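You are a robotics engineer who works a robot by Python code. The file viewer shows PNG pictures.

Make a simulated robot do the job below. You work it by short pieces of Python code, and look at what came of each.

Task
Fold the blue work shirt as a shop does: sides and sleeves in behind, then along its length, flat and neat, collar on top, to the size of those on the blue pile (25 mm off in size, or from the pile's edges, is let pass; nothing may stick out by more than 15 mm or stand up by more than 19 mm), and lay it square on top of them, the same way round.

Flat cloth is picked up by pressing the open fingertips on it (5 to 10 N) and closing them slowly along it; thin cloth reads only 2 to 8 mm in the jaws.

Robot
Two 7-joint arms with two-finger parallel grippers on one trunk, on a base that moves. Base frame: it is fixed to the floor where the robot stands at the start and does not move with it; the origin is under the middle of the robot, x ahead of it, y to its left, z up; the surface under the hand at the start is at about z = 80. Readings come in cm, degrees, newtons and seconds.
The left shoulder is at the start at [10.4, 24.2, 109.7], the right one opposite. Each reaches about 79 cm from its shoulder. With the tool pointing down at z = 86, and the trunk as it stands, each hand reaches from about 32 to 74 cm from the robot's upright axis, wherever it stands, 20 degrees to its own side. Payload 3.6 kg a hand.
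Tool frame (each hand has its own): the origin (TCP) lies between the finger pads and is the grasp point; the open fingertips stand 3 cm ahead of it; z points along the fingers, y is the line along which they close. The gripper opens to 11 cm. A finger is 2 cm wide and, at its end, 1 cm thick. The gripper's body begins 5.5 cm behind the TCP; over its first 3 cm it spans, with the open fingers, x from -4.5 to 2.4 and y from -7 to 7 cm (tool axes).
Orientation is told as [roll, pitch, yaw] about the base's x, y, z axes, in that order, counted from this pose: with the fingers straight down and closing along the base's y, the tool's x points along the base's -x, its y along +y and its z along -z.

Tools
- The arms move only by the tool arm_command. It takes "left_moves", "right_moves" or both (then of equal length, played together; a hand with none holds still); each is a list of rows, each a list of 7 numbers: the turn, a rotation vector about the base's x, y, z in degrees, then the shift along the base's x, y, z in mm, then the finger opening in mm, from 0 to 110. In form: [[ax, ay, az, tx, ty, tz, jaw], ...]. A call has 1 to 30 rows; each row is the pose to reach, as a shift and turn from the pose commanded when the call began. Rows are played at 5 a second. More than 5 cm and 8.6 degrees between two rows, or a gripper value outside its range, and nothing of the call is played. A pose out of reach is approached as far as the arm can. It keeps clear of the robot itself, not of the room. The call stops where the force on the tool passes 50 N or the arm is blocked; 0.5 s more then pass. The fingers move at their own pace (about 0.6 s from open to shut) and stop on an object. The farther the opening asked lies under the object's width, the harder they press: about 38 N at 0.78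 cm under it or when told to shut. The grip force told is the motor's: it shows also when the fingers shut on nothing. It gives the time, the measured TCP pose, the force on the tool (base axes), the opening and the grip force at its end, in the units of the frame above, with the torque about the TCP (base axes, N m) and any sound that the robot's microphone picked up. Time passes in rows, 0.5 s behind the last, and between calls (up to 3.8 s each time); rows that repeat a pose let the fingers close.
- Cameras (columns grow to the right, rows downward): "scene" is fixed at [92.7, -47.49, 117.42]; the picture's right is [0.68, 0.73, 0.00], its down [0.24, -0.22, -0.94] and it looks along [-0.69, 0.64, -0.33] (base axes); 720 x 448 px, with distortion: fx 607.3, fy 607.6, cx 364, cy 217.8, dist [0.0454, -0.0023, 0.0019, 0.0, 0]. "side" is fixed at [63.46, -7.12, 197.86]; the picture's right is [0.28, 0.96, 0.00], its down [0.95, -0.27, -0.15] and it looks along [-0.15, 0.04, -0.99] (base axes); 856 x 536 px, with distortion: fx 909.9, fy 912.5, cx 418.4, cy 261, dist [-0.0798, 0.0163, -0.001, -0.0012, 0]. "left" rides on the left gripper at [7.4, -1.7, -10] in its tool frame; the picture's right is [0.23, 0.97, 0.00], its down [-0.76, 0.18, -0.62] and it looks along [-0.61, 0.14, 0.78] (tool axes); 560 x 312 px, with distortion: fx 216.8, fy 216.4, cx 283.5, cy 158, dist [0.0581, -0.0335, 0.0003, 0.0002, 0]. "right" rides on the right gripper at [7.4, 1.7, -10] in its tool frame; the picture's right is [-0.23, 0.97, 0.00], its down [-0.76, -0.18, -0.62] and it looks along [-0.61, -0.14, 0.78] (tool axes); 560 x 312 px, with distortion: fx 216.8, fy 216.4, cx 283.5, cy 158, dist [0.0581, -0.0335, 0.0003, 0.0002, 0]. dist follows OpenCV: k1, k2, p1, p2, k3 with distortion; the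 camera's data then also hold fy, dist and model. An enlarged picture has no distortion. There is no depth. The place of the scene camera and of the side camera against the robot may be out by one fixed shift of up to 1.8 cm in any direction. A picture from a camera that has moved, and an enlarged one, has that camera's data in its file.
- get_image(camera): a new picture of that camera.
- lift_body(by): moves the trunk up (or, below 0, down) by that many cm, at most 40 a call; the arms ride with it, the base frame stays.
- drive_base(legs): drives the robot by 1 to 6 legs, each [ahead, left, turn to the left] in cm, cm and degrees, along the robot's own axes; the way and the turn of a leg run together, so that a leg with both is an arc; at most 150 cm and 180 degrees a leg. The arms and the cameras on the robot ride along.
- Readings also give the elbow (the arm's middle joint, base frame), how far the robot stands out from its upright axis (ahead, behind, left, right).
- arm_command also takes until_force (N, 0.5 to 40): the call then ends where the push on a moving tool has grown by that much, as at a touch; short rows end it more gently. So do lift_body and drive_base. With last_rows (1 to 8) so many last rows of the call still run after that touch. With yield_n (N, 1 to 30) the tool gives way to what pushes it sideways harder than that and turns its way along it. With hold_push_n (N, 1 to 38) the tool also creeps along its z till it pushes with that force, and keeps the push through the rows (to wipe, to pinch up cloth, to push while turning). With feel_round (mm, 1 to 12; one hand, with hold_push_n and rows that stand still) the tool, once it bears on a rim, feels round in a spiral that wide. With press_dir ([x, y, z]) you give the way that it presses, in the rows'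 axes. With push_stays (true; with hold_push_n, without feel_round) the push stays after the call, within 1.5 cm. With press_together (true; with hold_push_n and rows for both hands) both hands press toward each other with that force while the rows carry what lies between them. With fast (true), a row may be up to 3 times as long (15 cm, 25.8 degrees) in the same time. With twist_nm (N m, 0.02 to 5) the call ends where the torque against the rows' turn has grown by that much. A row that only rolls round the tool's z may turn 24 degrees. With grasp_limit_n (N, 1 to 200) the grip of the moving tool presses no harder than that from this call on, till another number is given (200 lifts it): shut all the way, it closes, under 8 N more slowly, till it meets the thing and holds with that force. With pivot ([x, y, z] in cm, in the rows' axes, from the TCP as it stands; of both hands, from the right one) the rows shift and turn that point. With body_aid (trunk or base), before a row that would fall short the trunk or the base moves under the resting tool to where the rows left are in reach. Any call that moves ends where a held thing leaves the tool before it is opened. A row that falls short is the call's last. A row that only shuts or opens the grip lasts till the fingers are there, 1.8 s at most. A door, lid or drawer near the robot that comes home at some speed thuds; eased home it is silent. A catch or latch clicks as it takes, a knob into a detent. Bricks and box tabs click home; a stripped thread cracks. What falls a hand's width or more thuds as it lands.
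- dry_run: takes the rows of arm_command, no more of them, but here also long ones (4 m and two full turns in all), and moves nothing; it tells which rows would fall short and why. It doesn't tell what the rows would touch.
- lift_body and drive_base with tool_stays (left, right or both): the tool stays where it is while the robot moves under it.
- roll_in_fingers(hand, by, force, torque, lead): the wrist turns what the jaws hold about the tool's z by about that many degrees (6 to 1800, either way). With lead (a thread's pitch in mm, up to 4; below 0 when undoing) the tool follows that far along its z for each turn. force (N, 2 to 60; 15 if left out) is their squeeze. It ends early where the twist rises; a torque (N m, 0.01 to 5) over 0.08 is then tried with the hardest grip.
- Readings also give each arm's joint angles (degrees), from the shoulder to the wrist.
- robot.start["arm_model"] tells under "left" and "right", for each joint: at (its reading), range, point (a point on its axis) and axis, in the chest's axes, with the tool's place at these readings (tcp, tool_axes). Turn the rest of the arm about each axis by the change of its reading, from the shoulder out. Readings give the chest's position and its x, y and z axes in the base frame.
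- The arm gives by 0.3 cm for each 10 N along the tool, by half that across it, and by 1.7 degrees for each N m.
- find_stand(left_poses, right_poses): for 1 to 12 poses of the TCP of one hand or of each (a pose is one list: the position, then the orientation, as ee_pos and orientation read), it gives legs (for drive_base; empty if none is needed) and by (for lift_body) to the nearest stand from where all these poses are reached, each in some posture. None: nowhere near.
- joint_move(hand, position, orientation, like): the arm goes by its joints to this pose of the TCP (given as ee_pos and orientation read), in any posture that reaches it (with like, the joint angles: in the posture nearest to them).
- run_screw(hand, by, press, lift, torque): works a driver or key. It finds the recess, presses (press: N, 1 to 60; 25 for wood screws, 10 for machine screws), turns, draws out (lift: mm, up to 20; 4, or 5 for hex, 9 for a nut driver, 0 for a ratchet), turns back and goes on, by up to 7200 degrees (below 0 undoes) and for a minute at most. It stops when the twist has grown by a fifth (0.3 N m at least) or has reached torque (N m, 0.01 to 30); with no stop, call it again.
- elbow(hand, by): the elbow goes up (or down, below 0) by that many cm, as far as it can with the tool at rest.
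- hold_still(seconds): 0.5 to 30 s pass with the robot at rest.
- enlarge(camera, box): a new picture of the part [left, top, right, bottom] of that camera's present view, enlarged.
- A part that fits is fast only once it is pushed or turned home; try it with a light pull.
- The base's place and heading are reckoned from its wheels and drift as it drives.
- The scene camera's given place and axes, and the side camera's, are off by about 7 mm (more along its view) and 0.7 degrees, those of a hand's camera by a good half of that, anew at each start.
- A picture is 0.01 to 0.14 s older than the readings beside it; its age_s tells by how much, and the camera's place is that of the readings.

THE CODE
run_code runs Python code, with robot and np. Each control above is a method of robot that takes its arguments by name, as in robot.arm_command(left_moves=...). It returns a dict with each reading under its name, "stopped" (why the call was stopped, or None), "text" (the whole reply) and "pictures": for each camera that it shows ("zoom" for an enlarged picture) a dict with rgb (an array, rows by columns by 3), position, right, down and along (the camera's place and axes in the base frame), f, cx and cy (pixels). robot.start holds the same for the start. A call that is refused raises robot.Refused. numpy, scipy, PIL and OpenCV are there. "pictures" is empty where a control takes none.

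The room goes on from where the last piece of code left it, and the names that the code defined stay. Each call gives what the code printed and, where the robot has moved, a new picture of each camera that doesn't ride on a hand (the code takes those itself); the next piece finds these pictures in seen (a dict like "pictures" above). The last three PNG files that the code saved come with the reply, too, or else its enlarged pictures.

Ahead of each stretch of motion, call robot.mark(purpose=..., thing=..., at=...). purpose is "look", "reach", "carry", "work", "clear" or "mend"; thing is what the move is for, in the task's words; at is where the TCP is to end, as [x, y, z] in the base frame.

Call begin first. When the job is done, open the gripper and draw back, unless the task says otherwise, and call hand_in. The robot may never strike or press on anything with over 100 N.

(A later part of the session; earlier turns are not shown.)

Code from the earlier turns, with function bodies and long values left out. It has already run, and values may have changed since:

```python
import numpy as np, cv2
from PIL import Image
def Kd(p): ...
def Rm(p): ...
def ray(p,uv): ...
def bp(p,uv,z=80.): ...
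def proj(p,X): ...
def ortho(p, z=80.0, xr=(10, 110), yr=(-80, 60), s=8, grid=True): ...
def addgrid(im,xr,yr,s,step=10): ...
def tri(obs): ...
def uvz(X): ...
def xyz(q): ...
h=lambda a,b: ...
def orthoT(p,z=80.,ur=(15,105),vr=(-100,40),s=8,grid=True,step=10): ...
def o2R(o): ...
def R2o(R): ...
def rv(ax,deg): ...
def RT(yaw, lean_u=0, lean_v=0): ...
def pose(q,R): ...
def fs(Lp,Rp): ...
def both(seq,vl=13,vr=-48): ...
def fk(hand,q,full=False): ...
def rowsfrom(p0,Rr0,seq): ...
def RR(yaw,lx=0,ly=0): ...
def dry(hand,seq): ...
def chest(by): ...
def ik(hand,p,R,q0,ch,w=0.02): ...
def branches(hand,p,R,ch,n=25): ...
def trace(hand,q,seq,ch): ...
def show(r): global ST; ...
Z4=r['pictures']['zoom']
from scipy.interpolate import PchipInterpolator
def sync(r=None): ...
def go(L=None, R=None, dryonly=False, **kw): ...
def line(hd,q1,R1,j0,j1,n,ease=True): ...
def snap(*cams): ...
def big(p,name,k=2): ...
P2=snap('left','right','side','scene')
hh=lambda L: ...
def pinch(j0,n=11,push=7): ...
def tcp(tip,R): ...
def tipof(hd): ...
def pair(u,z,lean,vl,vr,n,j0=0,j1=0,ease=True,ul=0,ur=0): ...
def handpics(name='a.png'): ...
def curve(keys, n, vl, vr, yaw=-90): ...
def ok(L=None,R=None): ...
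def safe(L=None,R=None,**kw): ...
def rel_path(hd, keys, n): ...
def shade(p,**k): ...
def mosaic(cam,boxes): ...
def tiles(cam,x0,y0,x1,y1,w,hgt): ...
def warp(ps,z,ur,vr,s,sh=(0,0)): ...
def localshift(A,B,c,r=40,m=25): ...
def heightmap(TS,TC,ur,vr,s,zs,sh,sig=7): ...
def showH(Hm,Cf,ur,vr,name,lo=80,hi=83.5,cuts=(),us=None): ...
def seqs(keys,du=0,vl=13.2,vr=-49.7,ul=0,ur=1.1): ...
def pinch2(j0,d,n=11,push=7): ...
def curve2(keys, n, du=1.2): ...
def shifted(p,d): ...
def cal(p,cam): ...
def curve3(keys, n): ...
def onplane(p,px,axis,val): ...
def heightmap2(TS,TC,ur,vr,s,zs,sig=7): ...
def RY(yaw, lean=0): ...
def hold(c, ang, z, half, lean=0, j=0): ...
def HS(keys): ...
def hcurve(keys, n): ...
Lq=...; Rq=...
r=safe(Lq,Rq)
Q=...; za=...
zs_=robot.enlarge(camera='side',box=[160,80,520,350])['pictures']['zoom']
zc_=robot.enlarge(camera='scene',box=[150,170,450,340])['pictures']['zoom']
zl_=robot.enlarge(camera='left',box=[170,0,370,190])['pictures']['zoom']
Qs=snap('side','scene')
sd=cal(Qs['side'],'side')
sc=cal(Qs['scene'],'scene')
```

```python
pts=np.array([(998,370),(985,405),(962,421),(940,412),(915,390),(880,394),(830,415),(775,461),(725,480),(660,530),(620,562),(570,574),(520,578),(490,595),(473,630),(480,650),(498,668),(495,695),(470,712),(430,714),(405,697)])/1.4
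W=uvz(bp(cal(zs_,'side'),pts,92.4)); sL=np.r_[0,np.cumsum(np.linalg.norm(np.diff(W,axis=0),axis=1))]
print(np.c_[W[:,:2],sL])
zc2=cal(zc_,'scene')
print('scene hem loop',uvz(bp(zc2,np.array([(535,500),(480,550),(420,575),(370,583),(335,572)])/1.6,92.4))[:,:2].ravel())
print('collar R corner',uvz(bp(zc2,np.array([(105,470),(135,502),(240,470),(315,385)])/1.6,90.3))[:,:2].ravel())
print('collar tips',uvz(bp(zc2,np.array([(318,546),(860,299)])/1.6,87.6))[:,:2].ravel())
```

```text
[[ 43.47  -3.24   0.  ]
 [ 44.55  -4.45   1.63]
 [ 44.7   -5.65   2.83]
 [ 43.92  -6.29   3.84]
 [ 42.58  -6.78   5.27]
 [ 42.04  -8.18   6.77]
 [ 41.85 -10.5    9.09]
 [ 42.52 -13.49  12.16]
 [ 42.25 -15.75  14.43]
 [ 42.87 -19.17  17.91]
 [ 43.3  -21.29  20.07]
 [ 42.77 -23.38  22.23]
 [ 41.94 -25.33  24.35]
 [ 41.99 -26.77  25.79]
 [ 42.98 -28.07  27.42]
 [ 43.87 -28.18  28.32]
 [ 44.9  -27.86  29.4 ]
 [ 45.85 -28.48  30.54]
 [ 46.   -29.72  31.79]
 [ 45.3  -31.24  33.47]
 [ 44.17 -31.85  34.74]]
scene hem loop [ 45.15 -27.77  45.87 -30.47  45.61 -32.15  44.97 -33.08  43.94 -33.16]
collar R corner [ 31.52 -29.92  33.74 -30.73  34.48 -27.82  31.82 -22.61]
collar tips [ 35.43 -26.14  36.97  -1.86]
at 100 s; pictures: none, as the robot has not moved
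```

```python
p=P2['right']
print('stand base',uvz(bp(p,hh([(90,395),(135,410)]),0))[:,:2].ravel())
for z in [0,45]: print('stool',z,uvz(bp(p,hh([(130,435),(180,487),(60,590)]),z))[:,:2].ravel())
print('line',uvz(bp(p,hh([(5,150),(280,445)]),0))[:,:2].ravel())
Image.fromarray(orthoT(P2['right'],z=0,ur=(-200,60),vr=(-260,20),s=3,step=20)).save('a.png')
Image.fromarray(orthoT(Q['right'],z=0,ur=(-200,60),vr=(-260,20),s=3,step=20)).save('b.png')
# pile, from the earlier view
pl=uvz(bp(Z4,hh([(410,49),(232,142),(530,84),(200,236),(785,492),(520,562)]),84.6)); print(pl)
```

```text
stand base [-135.01 -117.71 -125.9  -127.61]
stool 0 [-139.4  -139.21 -147.83 -173.59 -316.32 -260.04]
stool 45 [ -55.03  -95.3   -59.67 -114.21 -152.36 -161.77]
line [ -84.32  -44.1   -89.52 -156.81]
[[ 28.41 -67.24  84.6 ]
 [ 30.11 -81.55  84.6 ]
 [ 31.51 -61.46  84.6 ]
 [ 34.32 -88.57  84.6 ]
 [ 63.1  -58.03  84.6 ]
 [ 65.22 -85.45  84.6 ]]
at 100 s; pictures: a.png, b.png
```

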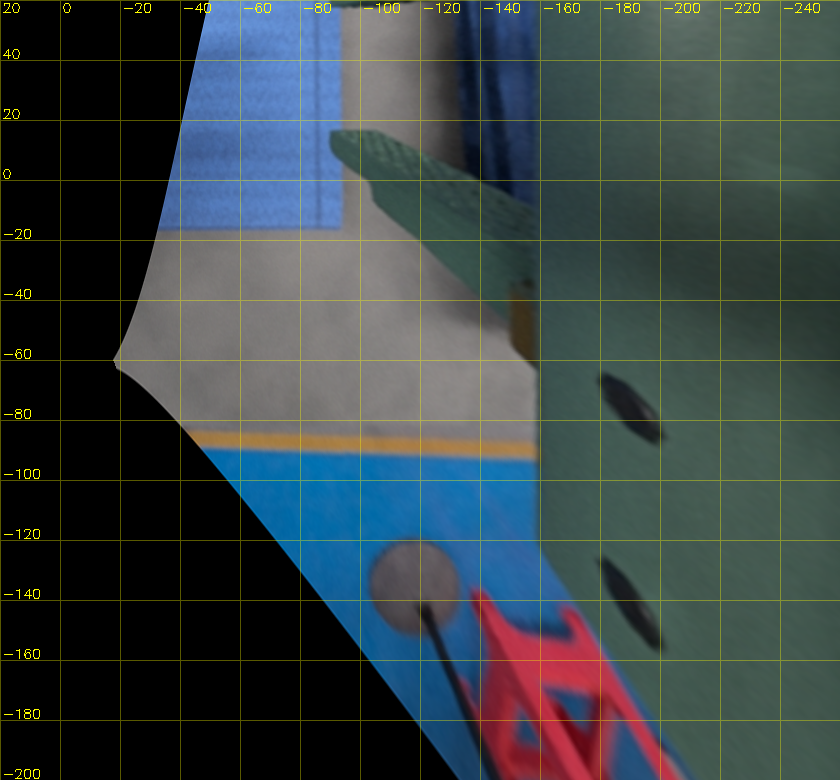

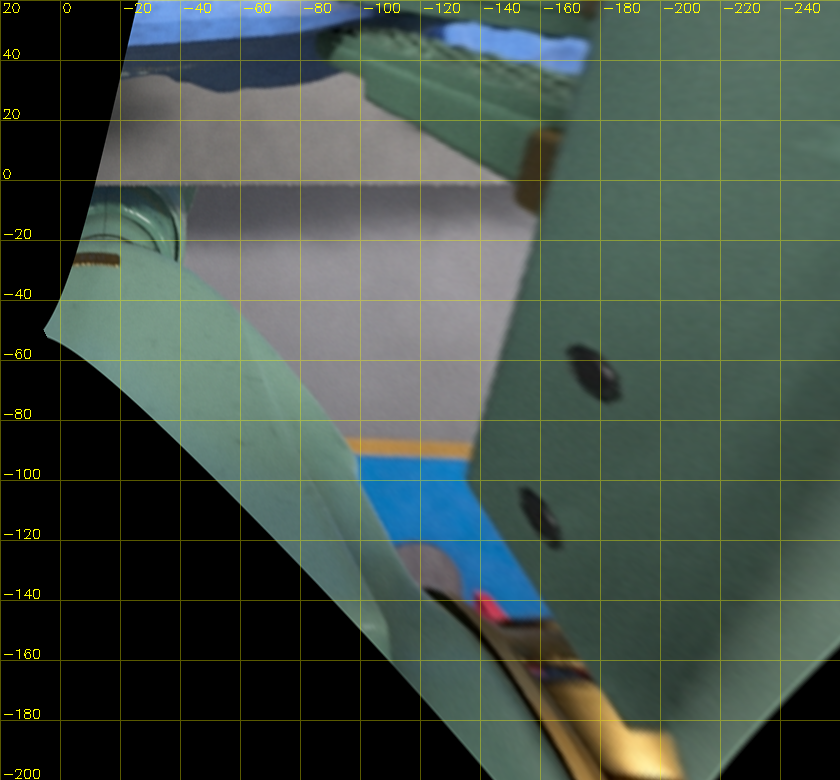

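```python
robot.mark(purpose='carry',thing='folded blue work shirt',at=[float(a) for a in xyz((20,-65.5,124.5))])
r=robot.drive_base(legs=[[-21.0,-61.0,5.8]]); show(r); sync()
Q=handpics()
```

```text
stopped None clock 104.8
left uvz [ 18.81 -66.56 124.49] ori [13.8, -0.1, -73.1] F [-0.34 -3.1  -0.6 ] gap 0.62 grip 10.8 q [ 153.   33. -104.  116.  156. -101.   19.]
right uvz [ 20.94 -87.95 124.57] ori [13.8, 0.0, -73.1] F [-0.52  1.44  0.8 ] gap 0.76 grip 11.3 q [ 132.   32.  -81.  116. -109.  124.  -46.]
base [-16.67 -80.57] 17.3 chest [4.99, -81.17, 120.15]
at 105 s; pictures: scene, side, a.png
```

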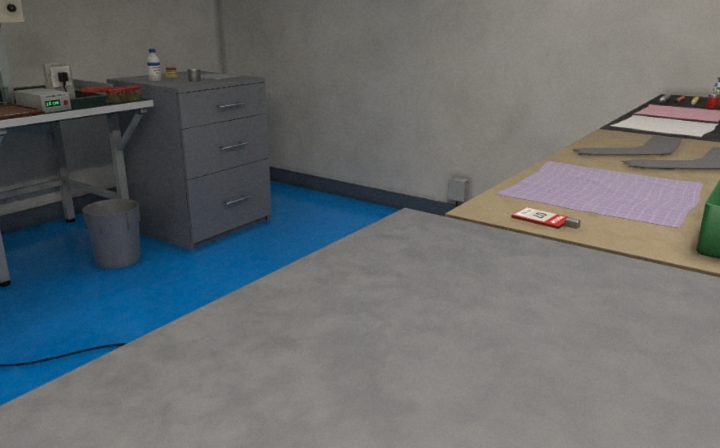

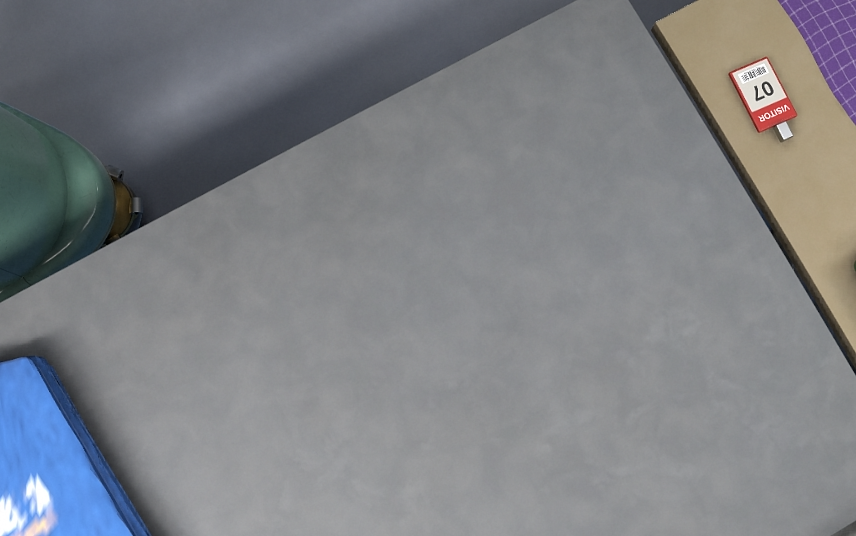

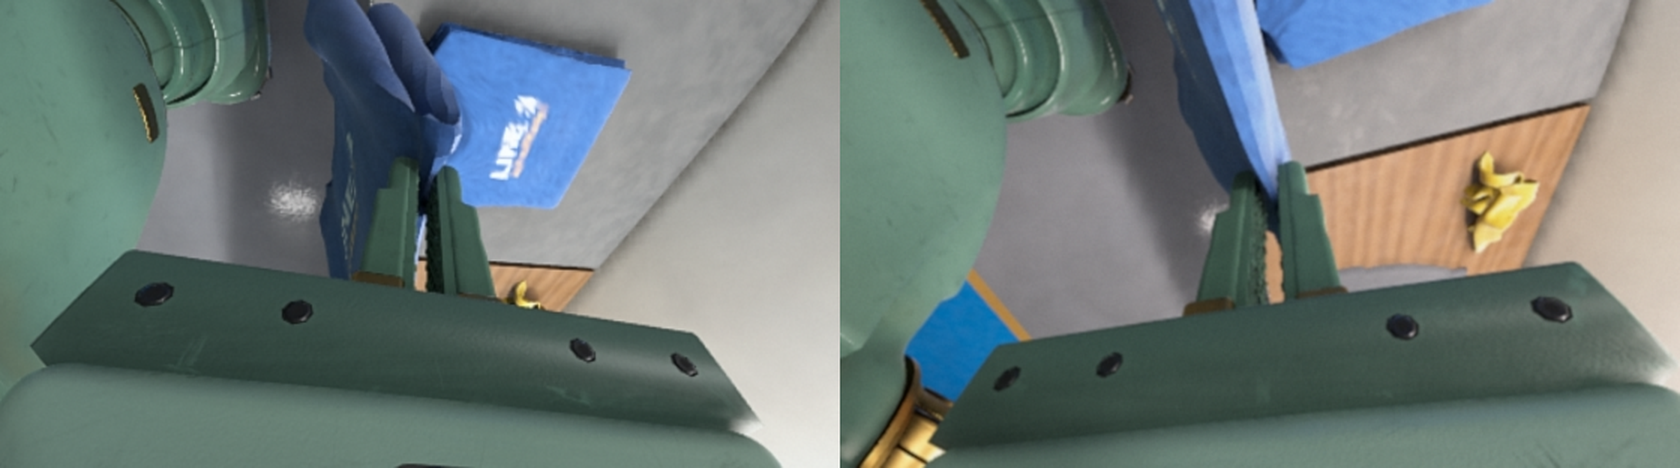

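```python
ZL=robot.enlarge(camera='left',box=[260,0,460,160])['pictures']['zoom']; ZR=robot.enlarge(camera='right',box=[260,0,520,130])['pictures']['zoom']
a=orthoT(ZL,z=84.8,ur=(20,72),vr=(-98,-50),s=13,step=5); b=orthoT(ZR,z=84.8,ur=(20,72),vr=(-98,-50),s=13,step=5)
Image.fromarray(np.hstack([a,b])).save('a.png')
sd=cal(robot.enlarge(camera='side',box=[0,320,260,536])['pictures']['zoom'],'side')
Image.fromarray(np.hstack([orthoT(sd,z=84.8,ur=(20,72),vr=(-98,-50),s=13,step=5),orthoT(Z4,z=84.8,ur=(20,72),vr=(-98,-50),s=13,step=5)])).save('b.png')
big(ZL,'c.png')
```

```text
at 106 s; pictures: a.png, b.png, c.png
```

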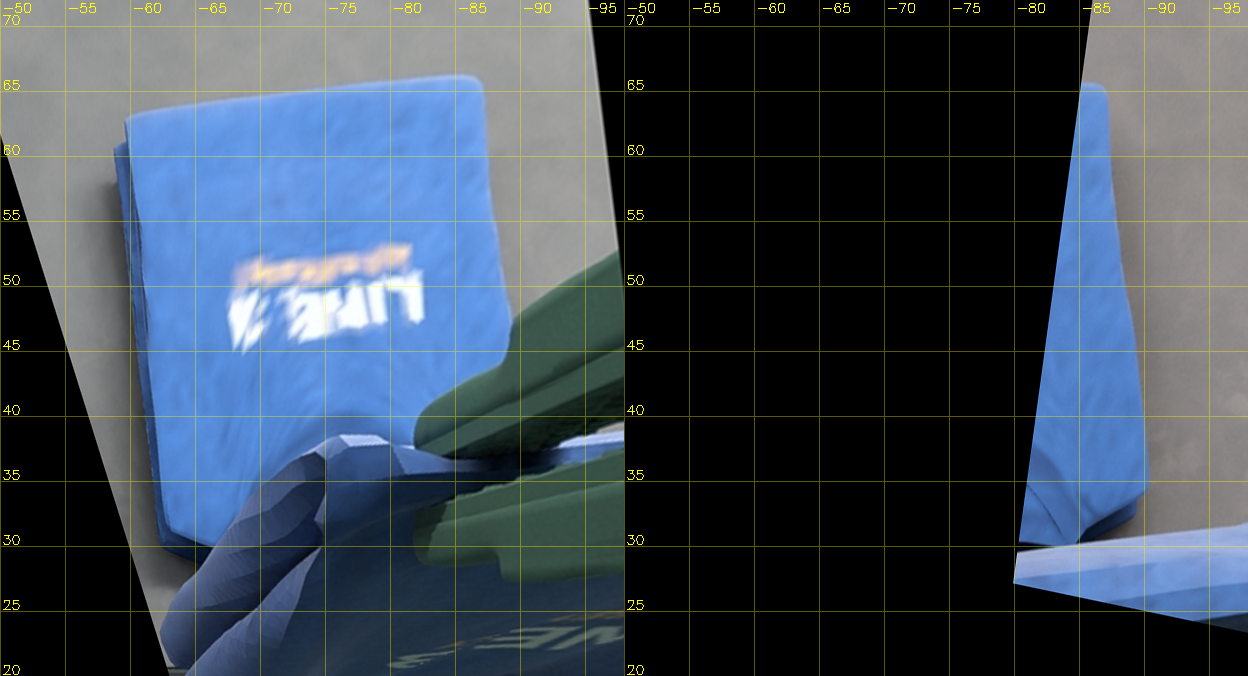

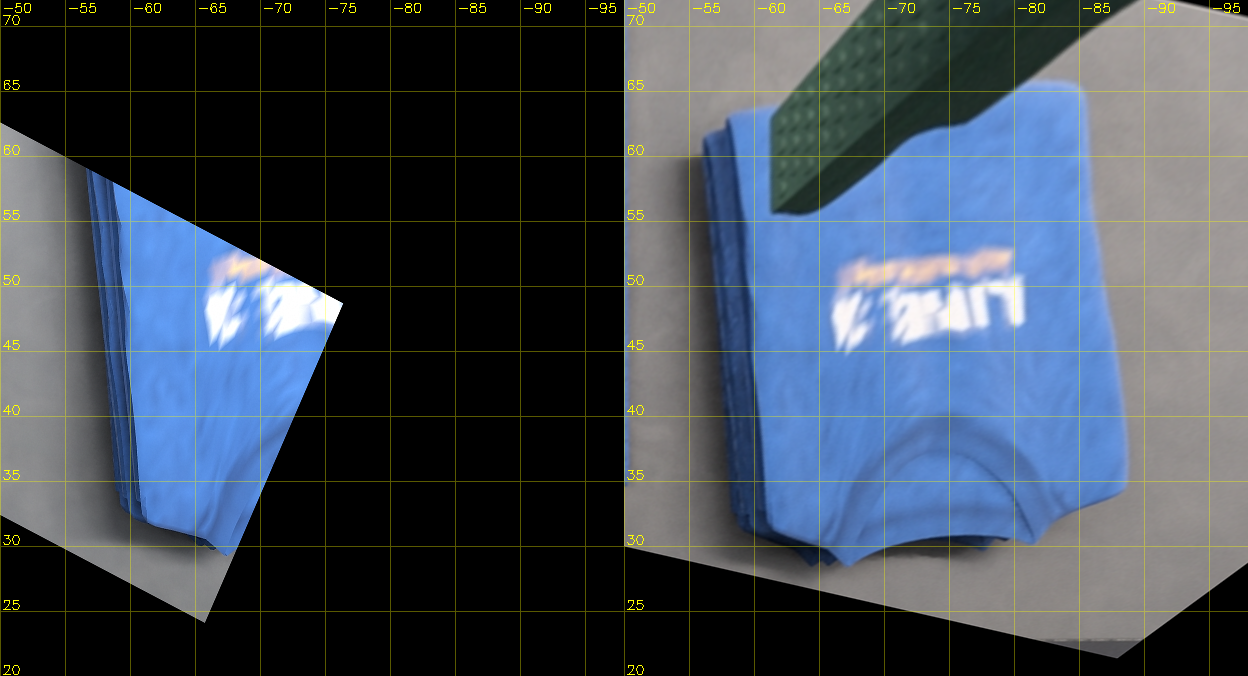

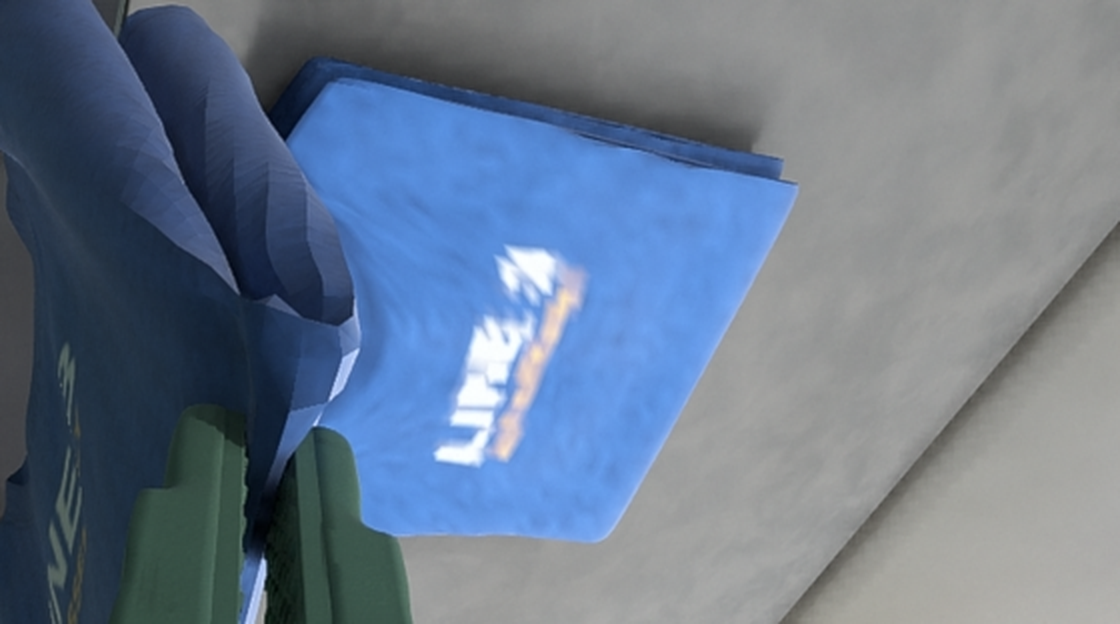

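```python
PA=6.0; PO=np.array([32.95,-76.55])
Aa=np.array([np.cos(np.radians(PA)),np.sin(np.radians(PA))]); Bb=np.array([-Aa[1],Aa[0]])
def ab(q): q=np.array(q,float); d=q[...,:2]-PO; return np.stack([d@Aa,d@Bb],-1)
def pcurve(keys,n):
    # keys: (t,a,b,ang offset,z,half,lean,jaw)
    kk=[]
    for t,a,b,da,z,hf,l,j in keys:
        c=PO+a*Aa+b*Bb; kk.append((t,c[0],c[1],90+PA+da,z,hf,l,j))
    return hcurve(kk,n)
def where():
    l,r_=tipof('left'),tipof('right'); m=(l+r_)/2; d=l-r_
    o=(*ab(m),np.degrees(np.arctan2(d[1],d[0]))-90-PA,m[2],np.linalg.norm(d)/2); print('a,b,da,z,half',np.round(o,2)); return o
w=where()
print('table edge',uvz(bp(Q['left'],[(272/1.5,10/1.5)],80)), uvz(bp(ZL,hh([(127,2)]),80)))
for af,l in [(-20,-6),(-19,-8)]:
    Lq,Rq=pcurve([(0,w[0],w[1],w[2],w[3],w[4],-14,0),(3,-15,0.3,0,120.3,10.72,-13,0),(7,af+.6,0,0,114,10.7,-10,0),(11,af,0,0,108,10.7,l,0)],11)
    print(ok(Lq,Rq))
```

```text
a,b,da,z,half [-12.37   0.65  -0.31 121.62  10.74]
table edge [[  9.37 -68.08  80.  ]] [[ 21.25 -63.3   80.  ]]
every row is in reach
every row is in reach
at 106 s; pictures: scene, side
```

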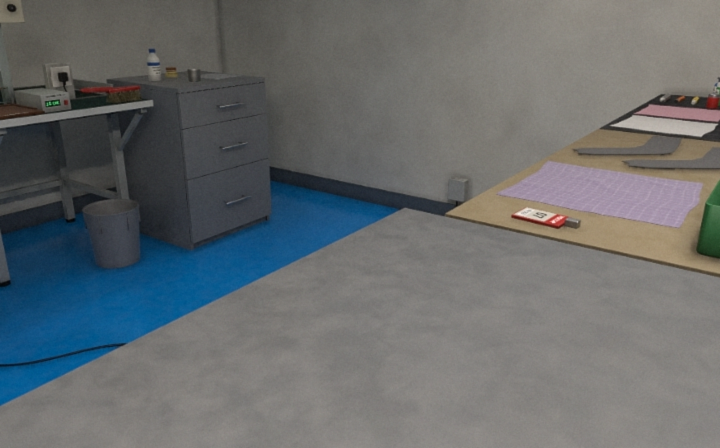

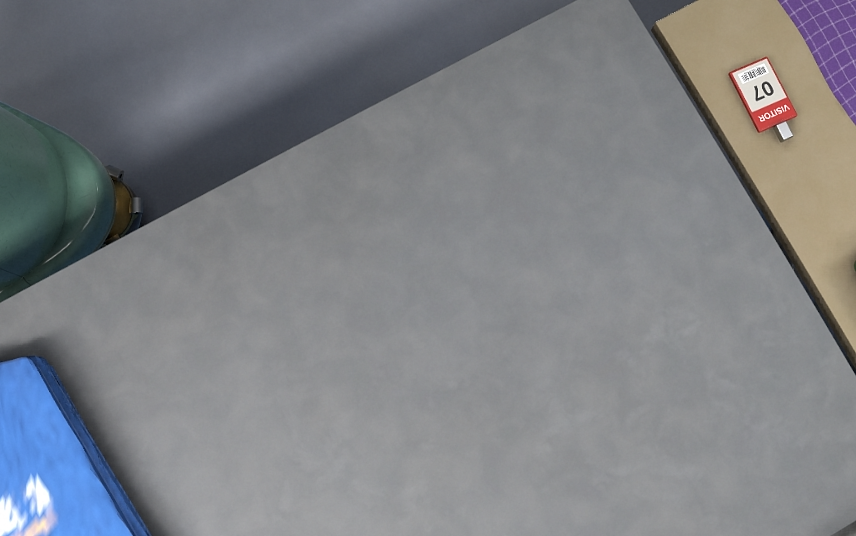

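```python
Lq,Rq=pcurve([(0,w[0],w[1],w[2],w[3],w[4],-14,0),(3,-15.3,0.3,0,120.3,10.72,-13,0),(7,-19.4,0,0,114,10.7,-10,0),(11,-20,0,0,108,10.7,-6,0)],11)
c=PO+4*Aa+10.7*Bb
robot.mark(purpose='carry',thing='folded blue work shirt onto the blue pile',at=[float(a) for a in xyz((c[0],c[1],111))])
r=safe(Lq,Rq)
Q0=snap('left','right')
if r and not r['stopped']:
    r=robot.drive_base(legs=[[24,0.1,0.3]]); show(r); sync(); w=where()
Q=snap('left','right')
Image.fromarray(np.vstack([np.hstack([Q0['left']['rgb'],Q0['right']['rgb']]),np.hstack([Q['left']['rgb'],Q['right']['rgb']])])).resize((1680,936),Image.LANCZOS).save('a.png')
```

```text
stopped None clock 108.9
left uvz [ 11.61 -67.86 110.98] ori [6.3, -0.1, -72.3] F [ 0.59 -2.57 -0.5 ] gap 0.62 grip 10.6 q [ 140.   31. -104.  139.  139.  -85.   35.]
right uvz [ 13.77 -89.12 110.99] ori [5.9, 0.1, -72.4] F [-0.48  1.63  0.2 ] gap 0.76 grip 11.3 q [ 114.   35.  -81.  139. -110.  114.  -22.]
base [-16.66 -80.54] 17.3 chest [4.96, -81.02, 120.08]
stopped None clock 112.6
left uvz [ 36.16 -65.39 110.93] ori [6.2, -0.1, -72.0] F [ 0.76 -2.71 -0.7 ] gap 0.62 grip 10.3 q [ 140.   31. -104.  139.  139.  -85.   35.]
right uvz [ 38.46 -86.63 110.95] ori [5.8, 0.2, -72.1] F [-0.52  1.44 -0.1 ] gap 0.76 grip 11.1 q [ 114.   35.  -80.  139. -110.  114.  -22.]
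base [  7.83 -78.7 ] 17.2 chest [28.57, -73.66, 120.05]
a,b,da,z,half [  4.71   0.09   0.11 107.96  10.67]
at 113 s; pictures: scene, side, a.png
```

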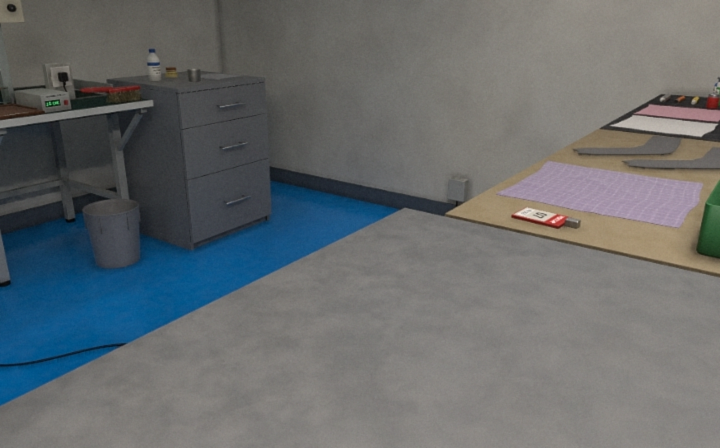

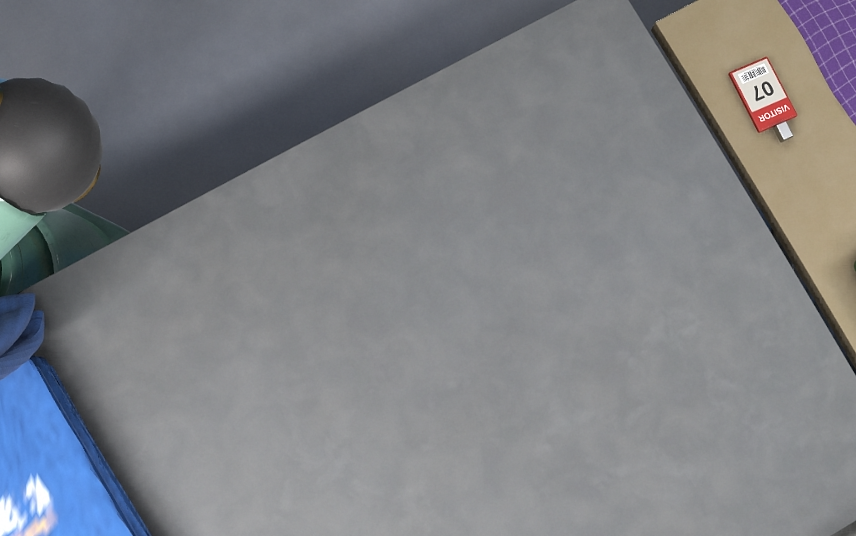

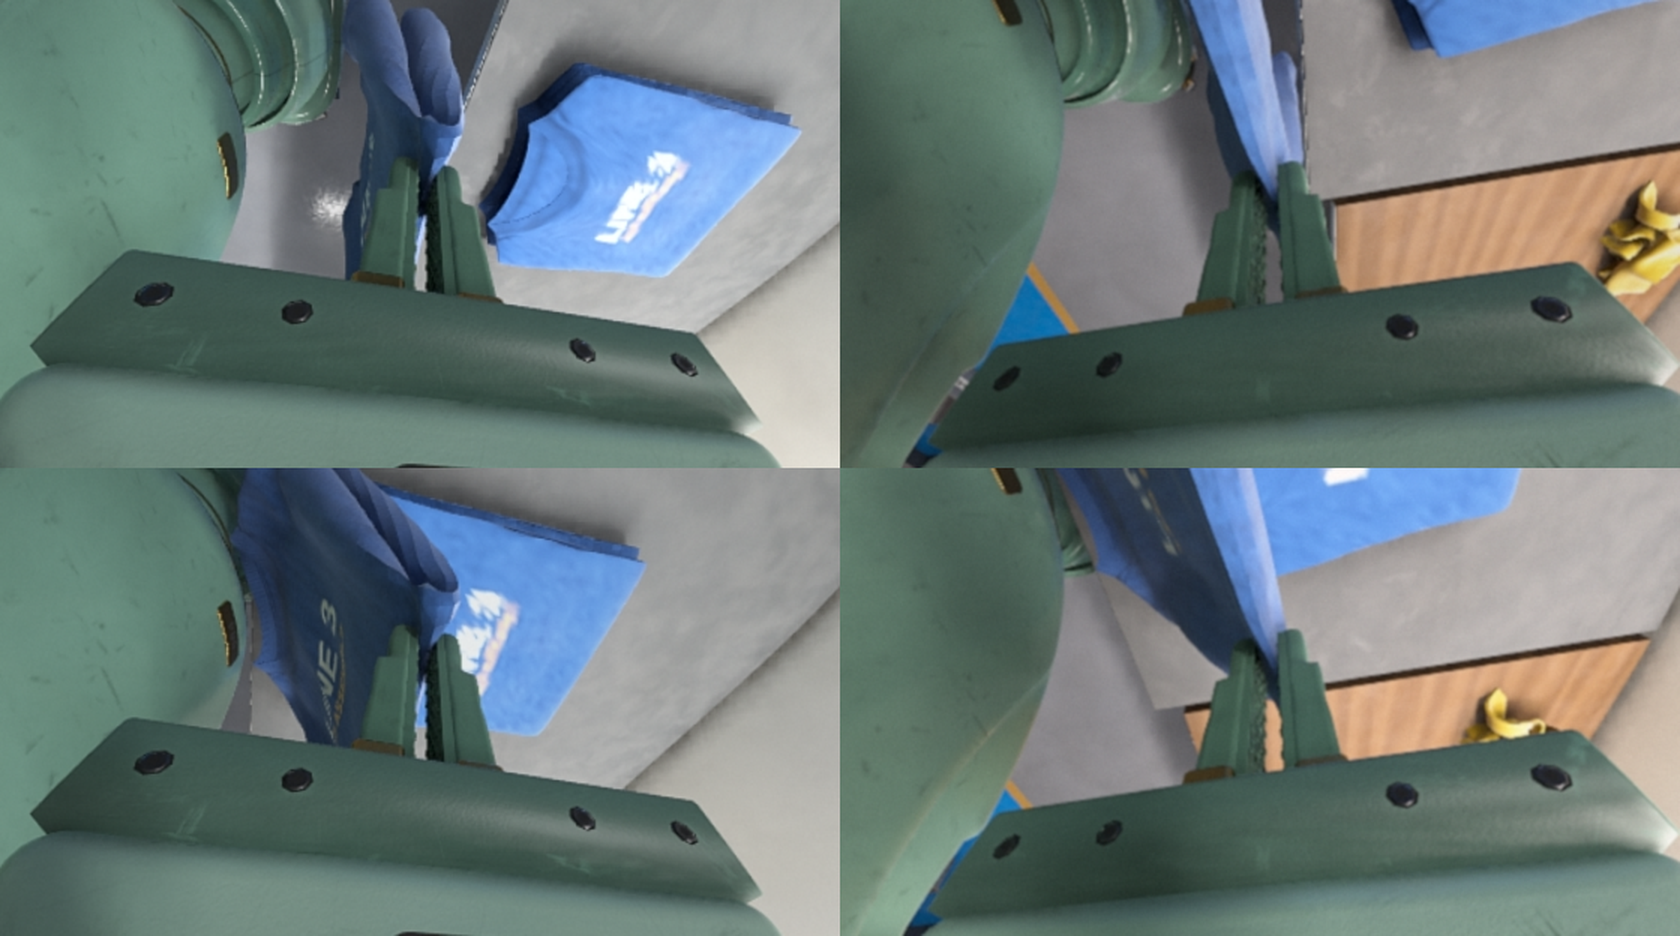

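```python
def orthoP(p,z=85.,ar=(-12,40),br=(-22,22),s=14,grid=True,step=5):
    as_=ar[1]-(np.arange(int((ar[1]-ar[0])*s))+.5)/s; bs=br[1]-(np.arange(int((br[1]-br[0])*s))+.5)/s
    Bv,Av=np.meshgrid(bs,as_); uvp=PO+Av.ravel()[:,None]*Aa+Bv.ravel()[:,None]*Bb
    uv=proj(p,xyz(np.c_[uvp,np.full(Av.size,z)]))
    im=cv2.remap(np.ascontiguousarray(p['rgb']),uv[:,0].reshape(Av.shape).astype(np.float32),uv[:,1].reshape(Av.shape).astype(np.float32),cv2.INTER_CUBIC)
    return addgrid(im,ar,br,s,step) if grid else im
ZL2=robot.enlarge(camera='left',box=[150,0,460,190])['pictures']['zoom']; ZR2=robot.enlarge(camera='right',box=[140,0,470,150])['pictures']['zoom']
Image.fromarray(np.hstack([orthoP(ZL2),orthoP(ZR2)])).save('a.png')
Image.fromarray(np.hstack([orthoP(Q0['left']),orthoP(ZL)])).save('b.png')
zs_=robot.enlarge(camera='side',box=[0,270,200,400])['pictures']['zoom']; big(zs_,'c.png',1.2)
```

```text
at 119 s; pictures: a.png, b.png, c.png
```

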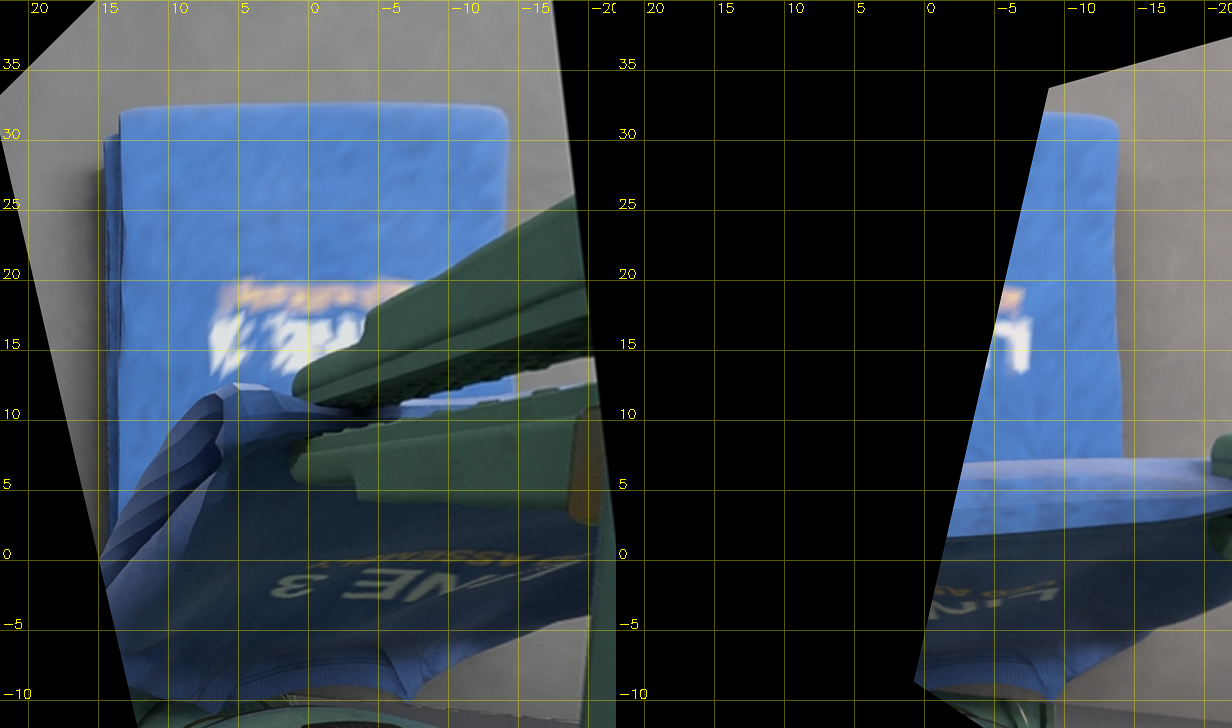

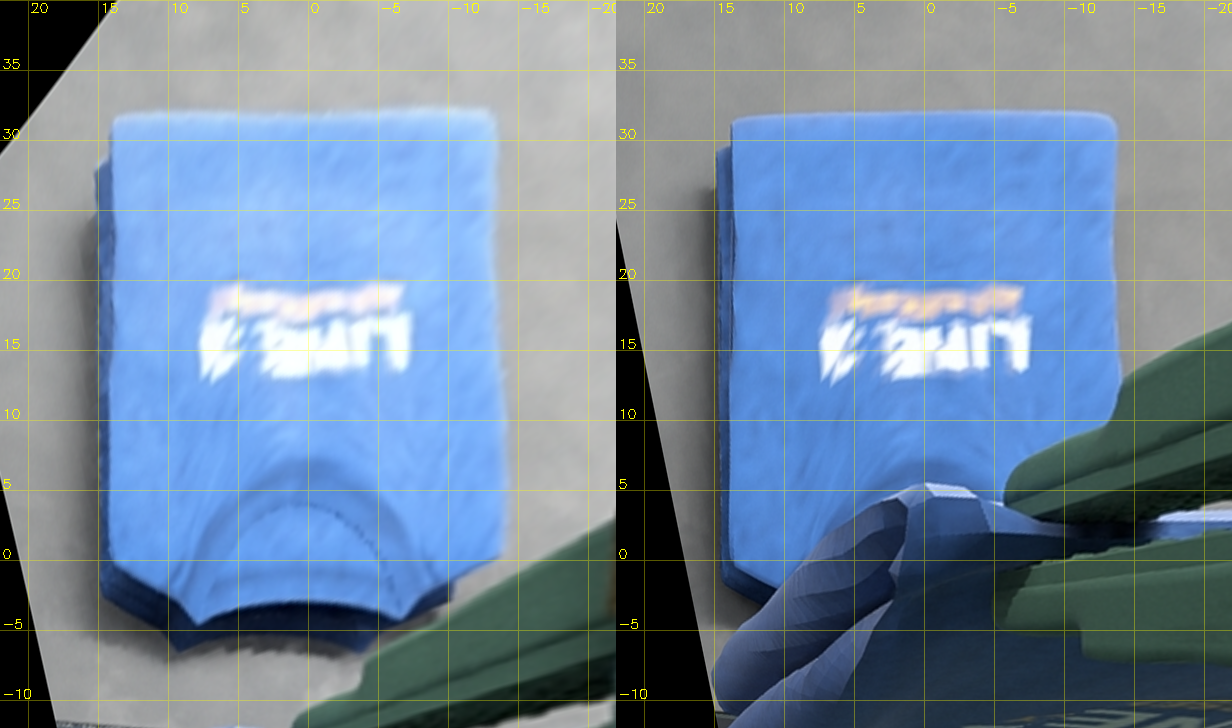

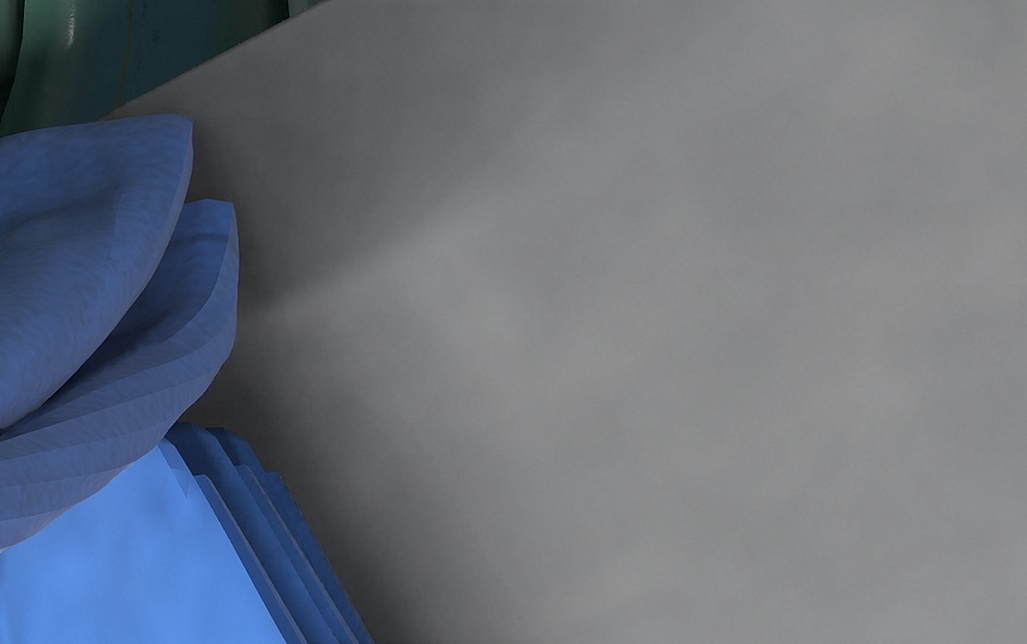

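```python
zc=cal(zs_,'side')
for z in [82,85,88]: print(z,ab(uvz(bp(zc,np.array([(190,117),(234,205),(235,345),(160,440)])/1.2,z))).ravel())
b0=-0.3
Lq,Rq=pcurve([(0,w[0],w[1],w[2],w[3],10.7,-6,0),(4,9,b0,0,106.8,10.7,-4,0),(9,15,b0,0,103.2,10.7,0,0),(14,20.8,b0,0,97.5,10.7,4,0),(18,24.6,b0,0,92.3,10.7,8,0),(21,26.5,b0,0,89.5,10.7,10,0)],21)
robot.mark(purpose='carry',thing='folded blue work shirt onto the blue pile',at=[float(a) for a in xyz(Lq[-1][0])])
r=safe(Lq,Rq)
Q=handpics()
zs_=robot.enlarge(camera='side',box=[0,300,300,536])['pictures']['zoom']; big(zs_,'b.png',1.2)
Image.fromarray(np.hstack([orthoP(Q['left'],z=86.5),orthoP(Q['right'],z=86.5)])).save('c.png')
```

```text
82 [-6.83 19.33 -4.17 19.12 -0.98 17.3   0.07 14.43]
85 [-5.82 20.2  -3.23 20.   -0.12 18.22  0.91 15.43]
88 [-4.81 21.08 -2.29 20.88  0.74 19.15  1.74 16.44]
stopped None clock 124.4
left uvz [ 58.56 -63.38  92.41] ori [-9.9, -0.1, -72.2] F [-0.31 -1.47  0.4 ] gap 0.48 grip 38.3 q [ 100.   18. -110.   76.  133.  -92.   -8.]
right uvz [ 60.88 -84.64  92.53] ori [-10.0, 0.2, -72.3] F [-0.88  0.69 -0.6 ] gap 0.76 grip 11.1 q [  95.   21. -101.   76. -112.  100.  -68.]
base [  7.8  -78.71] 17.2 chest [28.42, -73.71, 120.1]
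at 125 s; pictures: scene, side, a.png, b.png, c.png
```

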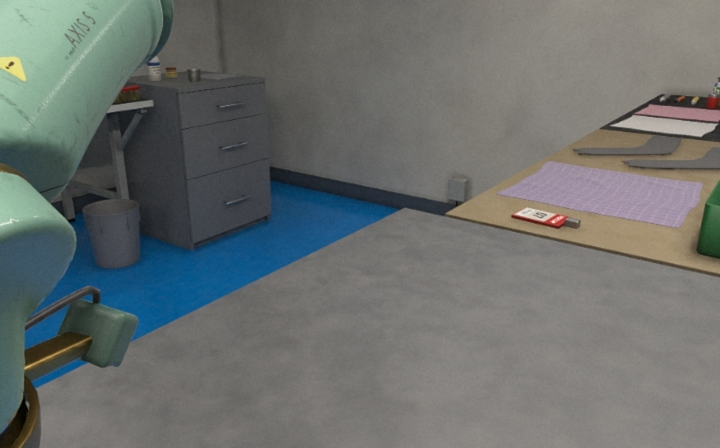

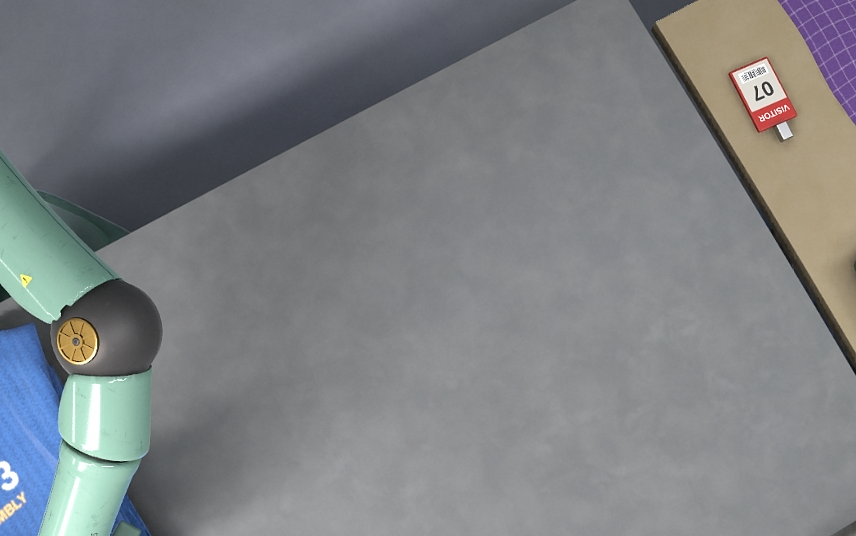

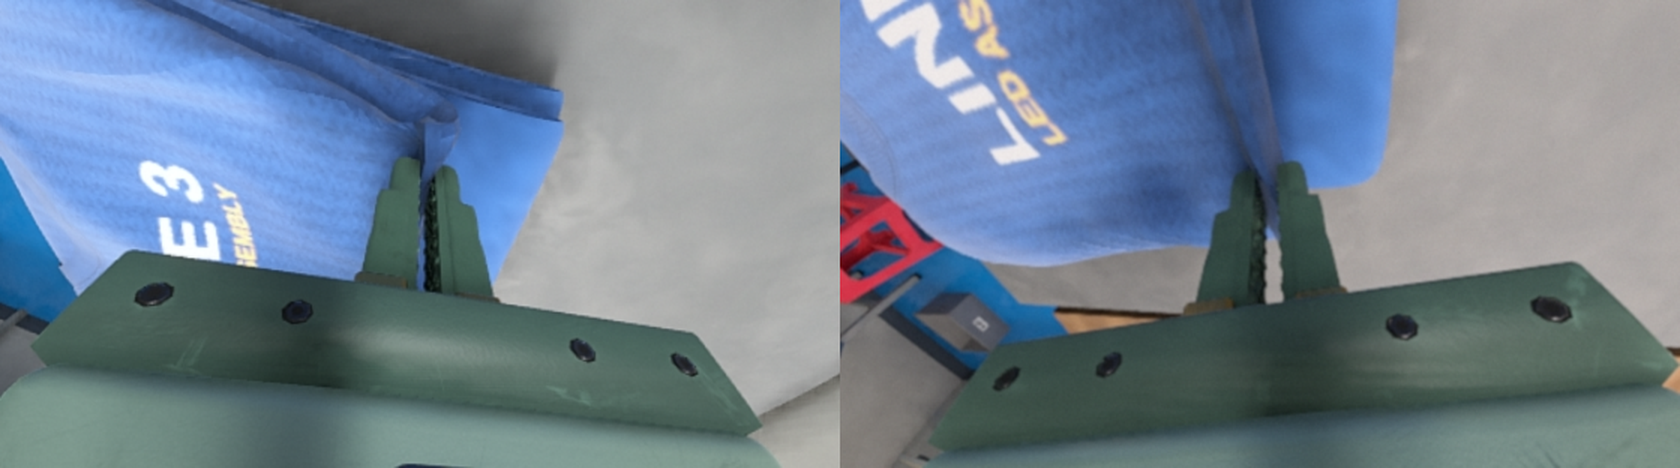

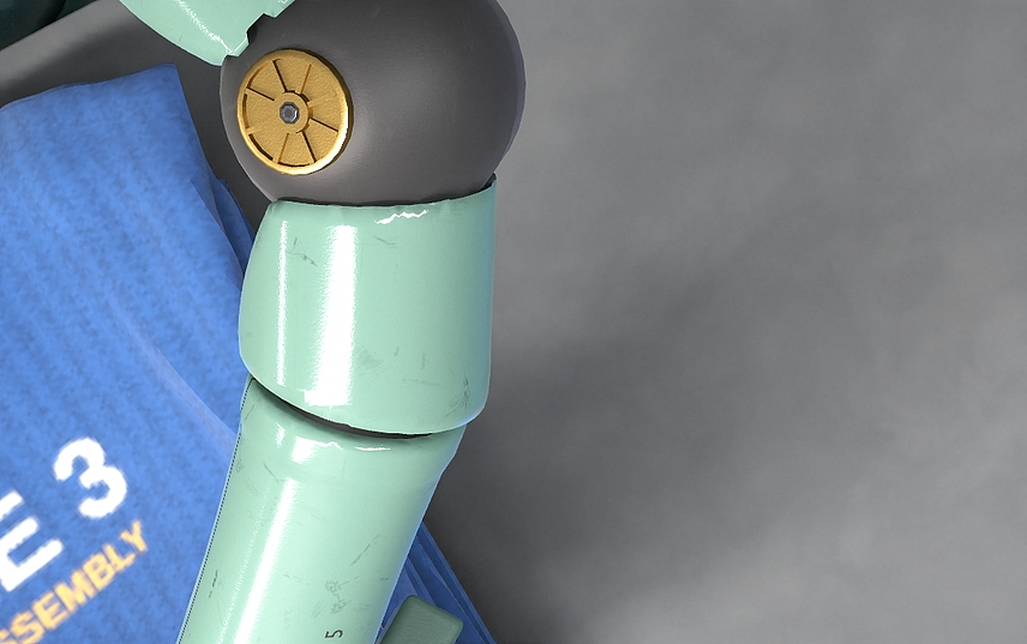

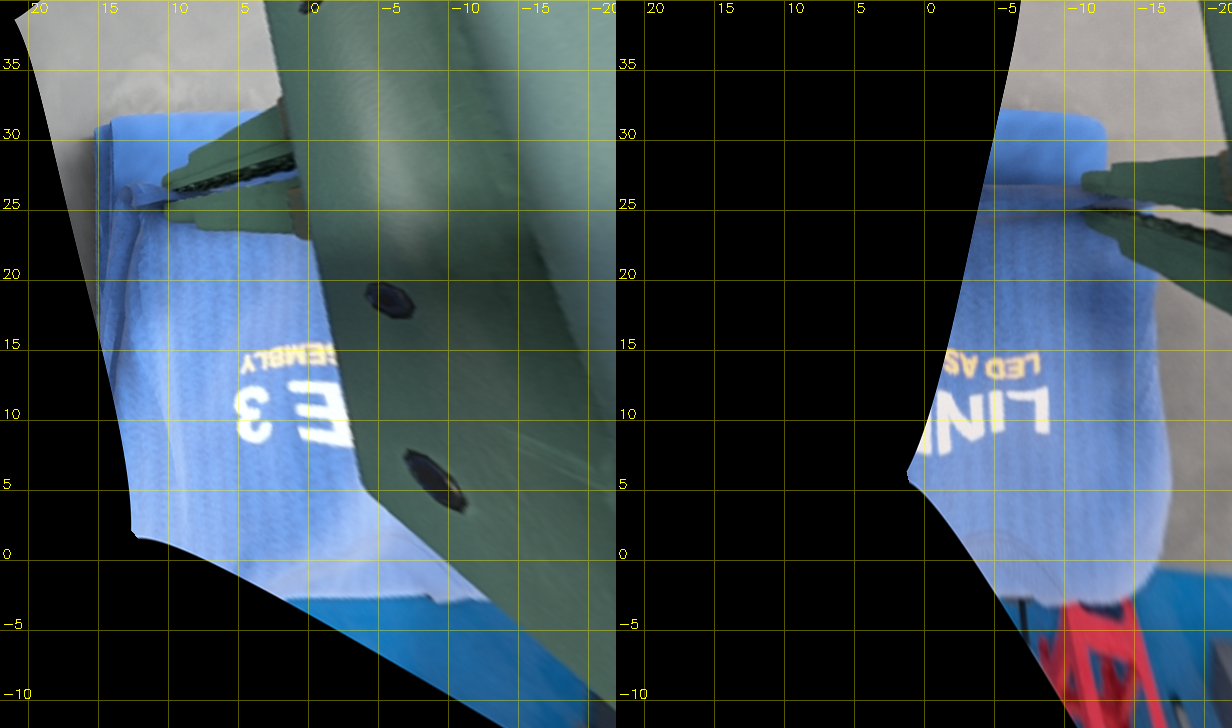

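```python
OFF2=np.array([0.5,-1.9,0])   # drift of the base frame since the side camera was calibrated
def cal2(p): return shifted(cal(p,'side'),OFF2)
ZS0=sd
zs_=robot.enlarge(camera='side',box=[0,300,200,536])['pictures']['zoom']
ims=[orthoP(shifted(ZS0,OFF2),z=85,br=(-2,22)),orthoP(cal2(zs_),z=85,br=(-2,22)),orthoP(cal2(zs_),z=87.5,br=(-2,22))]
Image.fromarray(np.hstack(ims)).save('a.png')
zl=robot.enlarge(camera='left',box=[0,0,400,200])['pictures']['zoom']; big(zl,'b.png',2.2)
zr=robot.enlarge(camera='right',box=[0,0,400,220])['pictures']['zoom']; big(zr,'c.png',2.2)
```

```text
at 125 s; pictures: a.png, b.png, c.png
```

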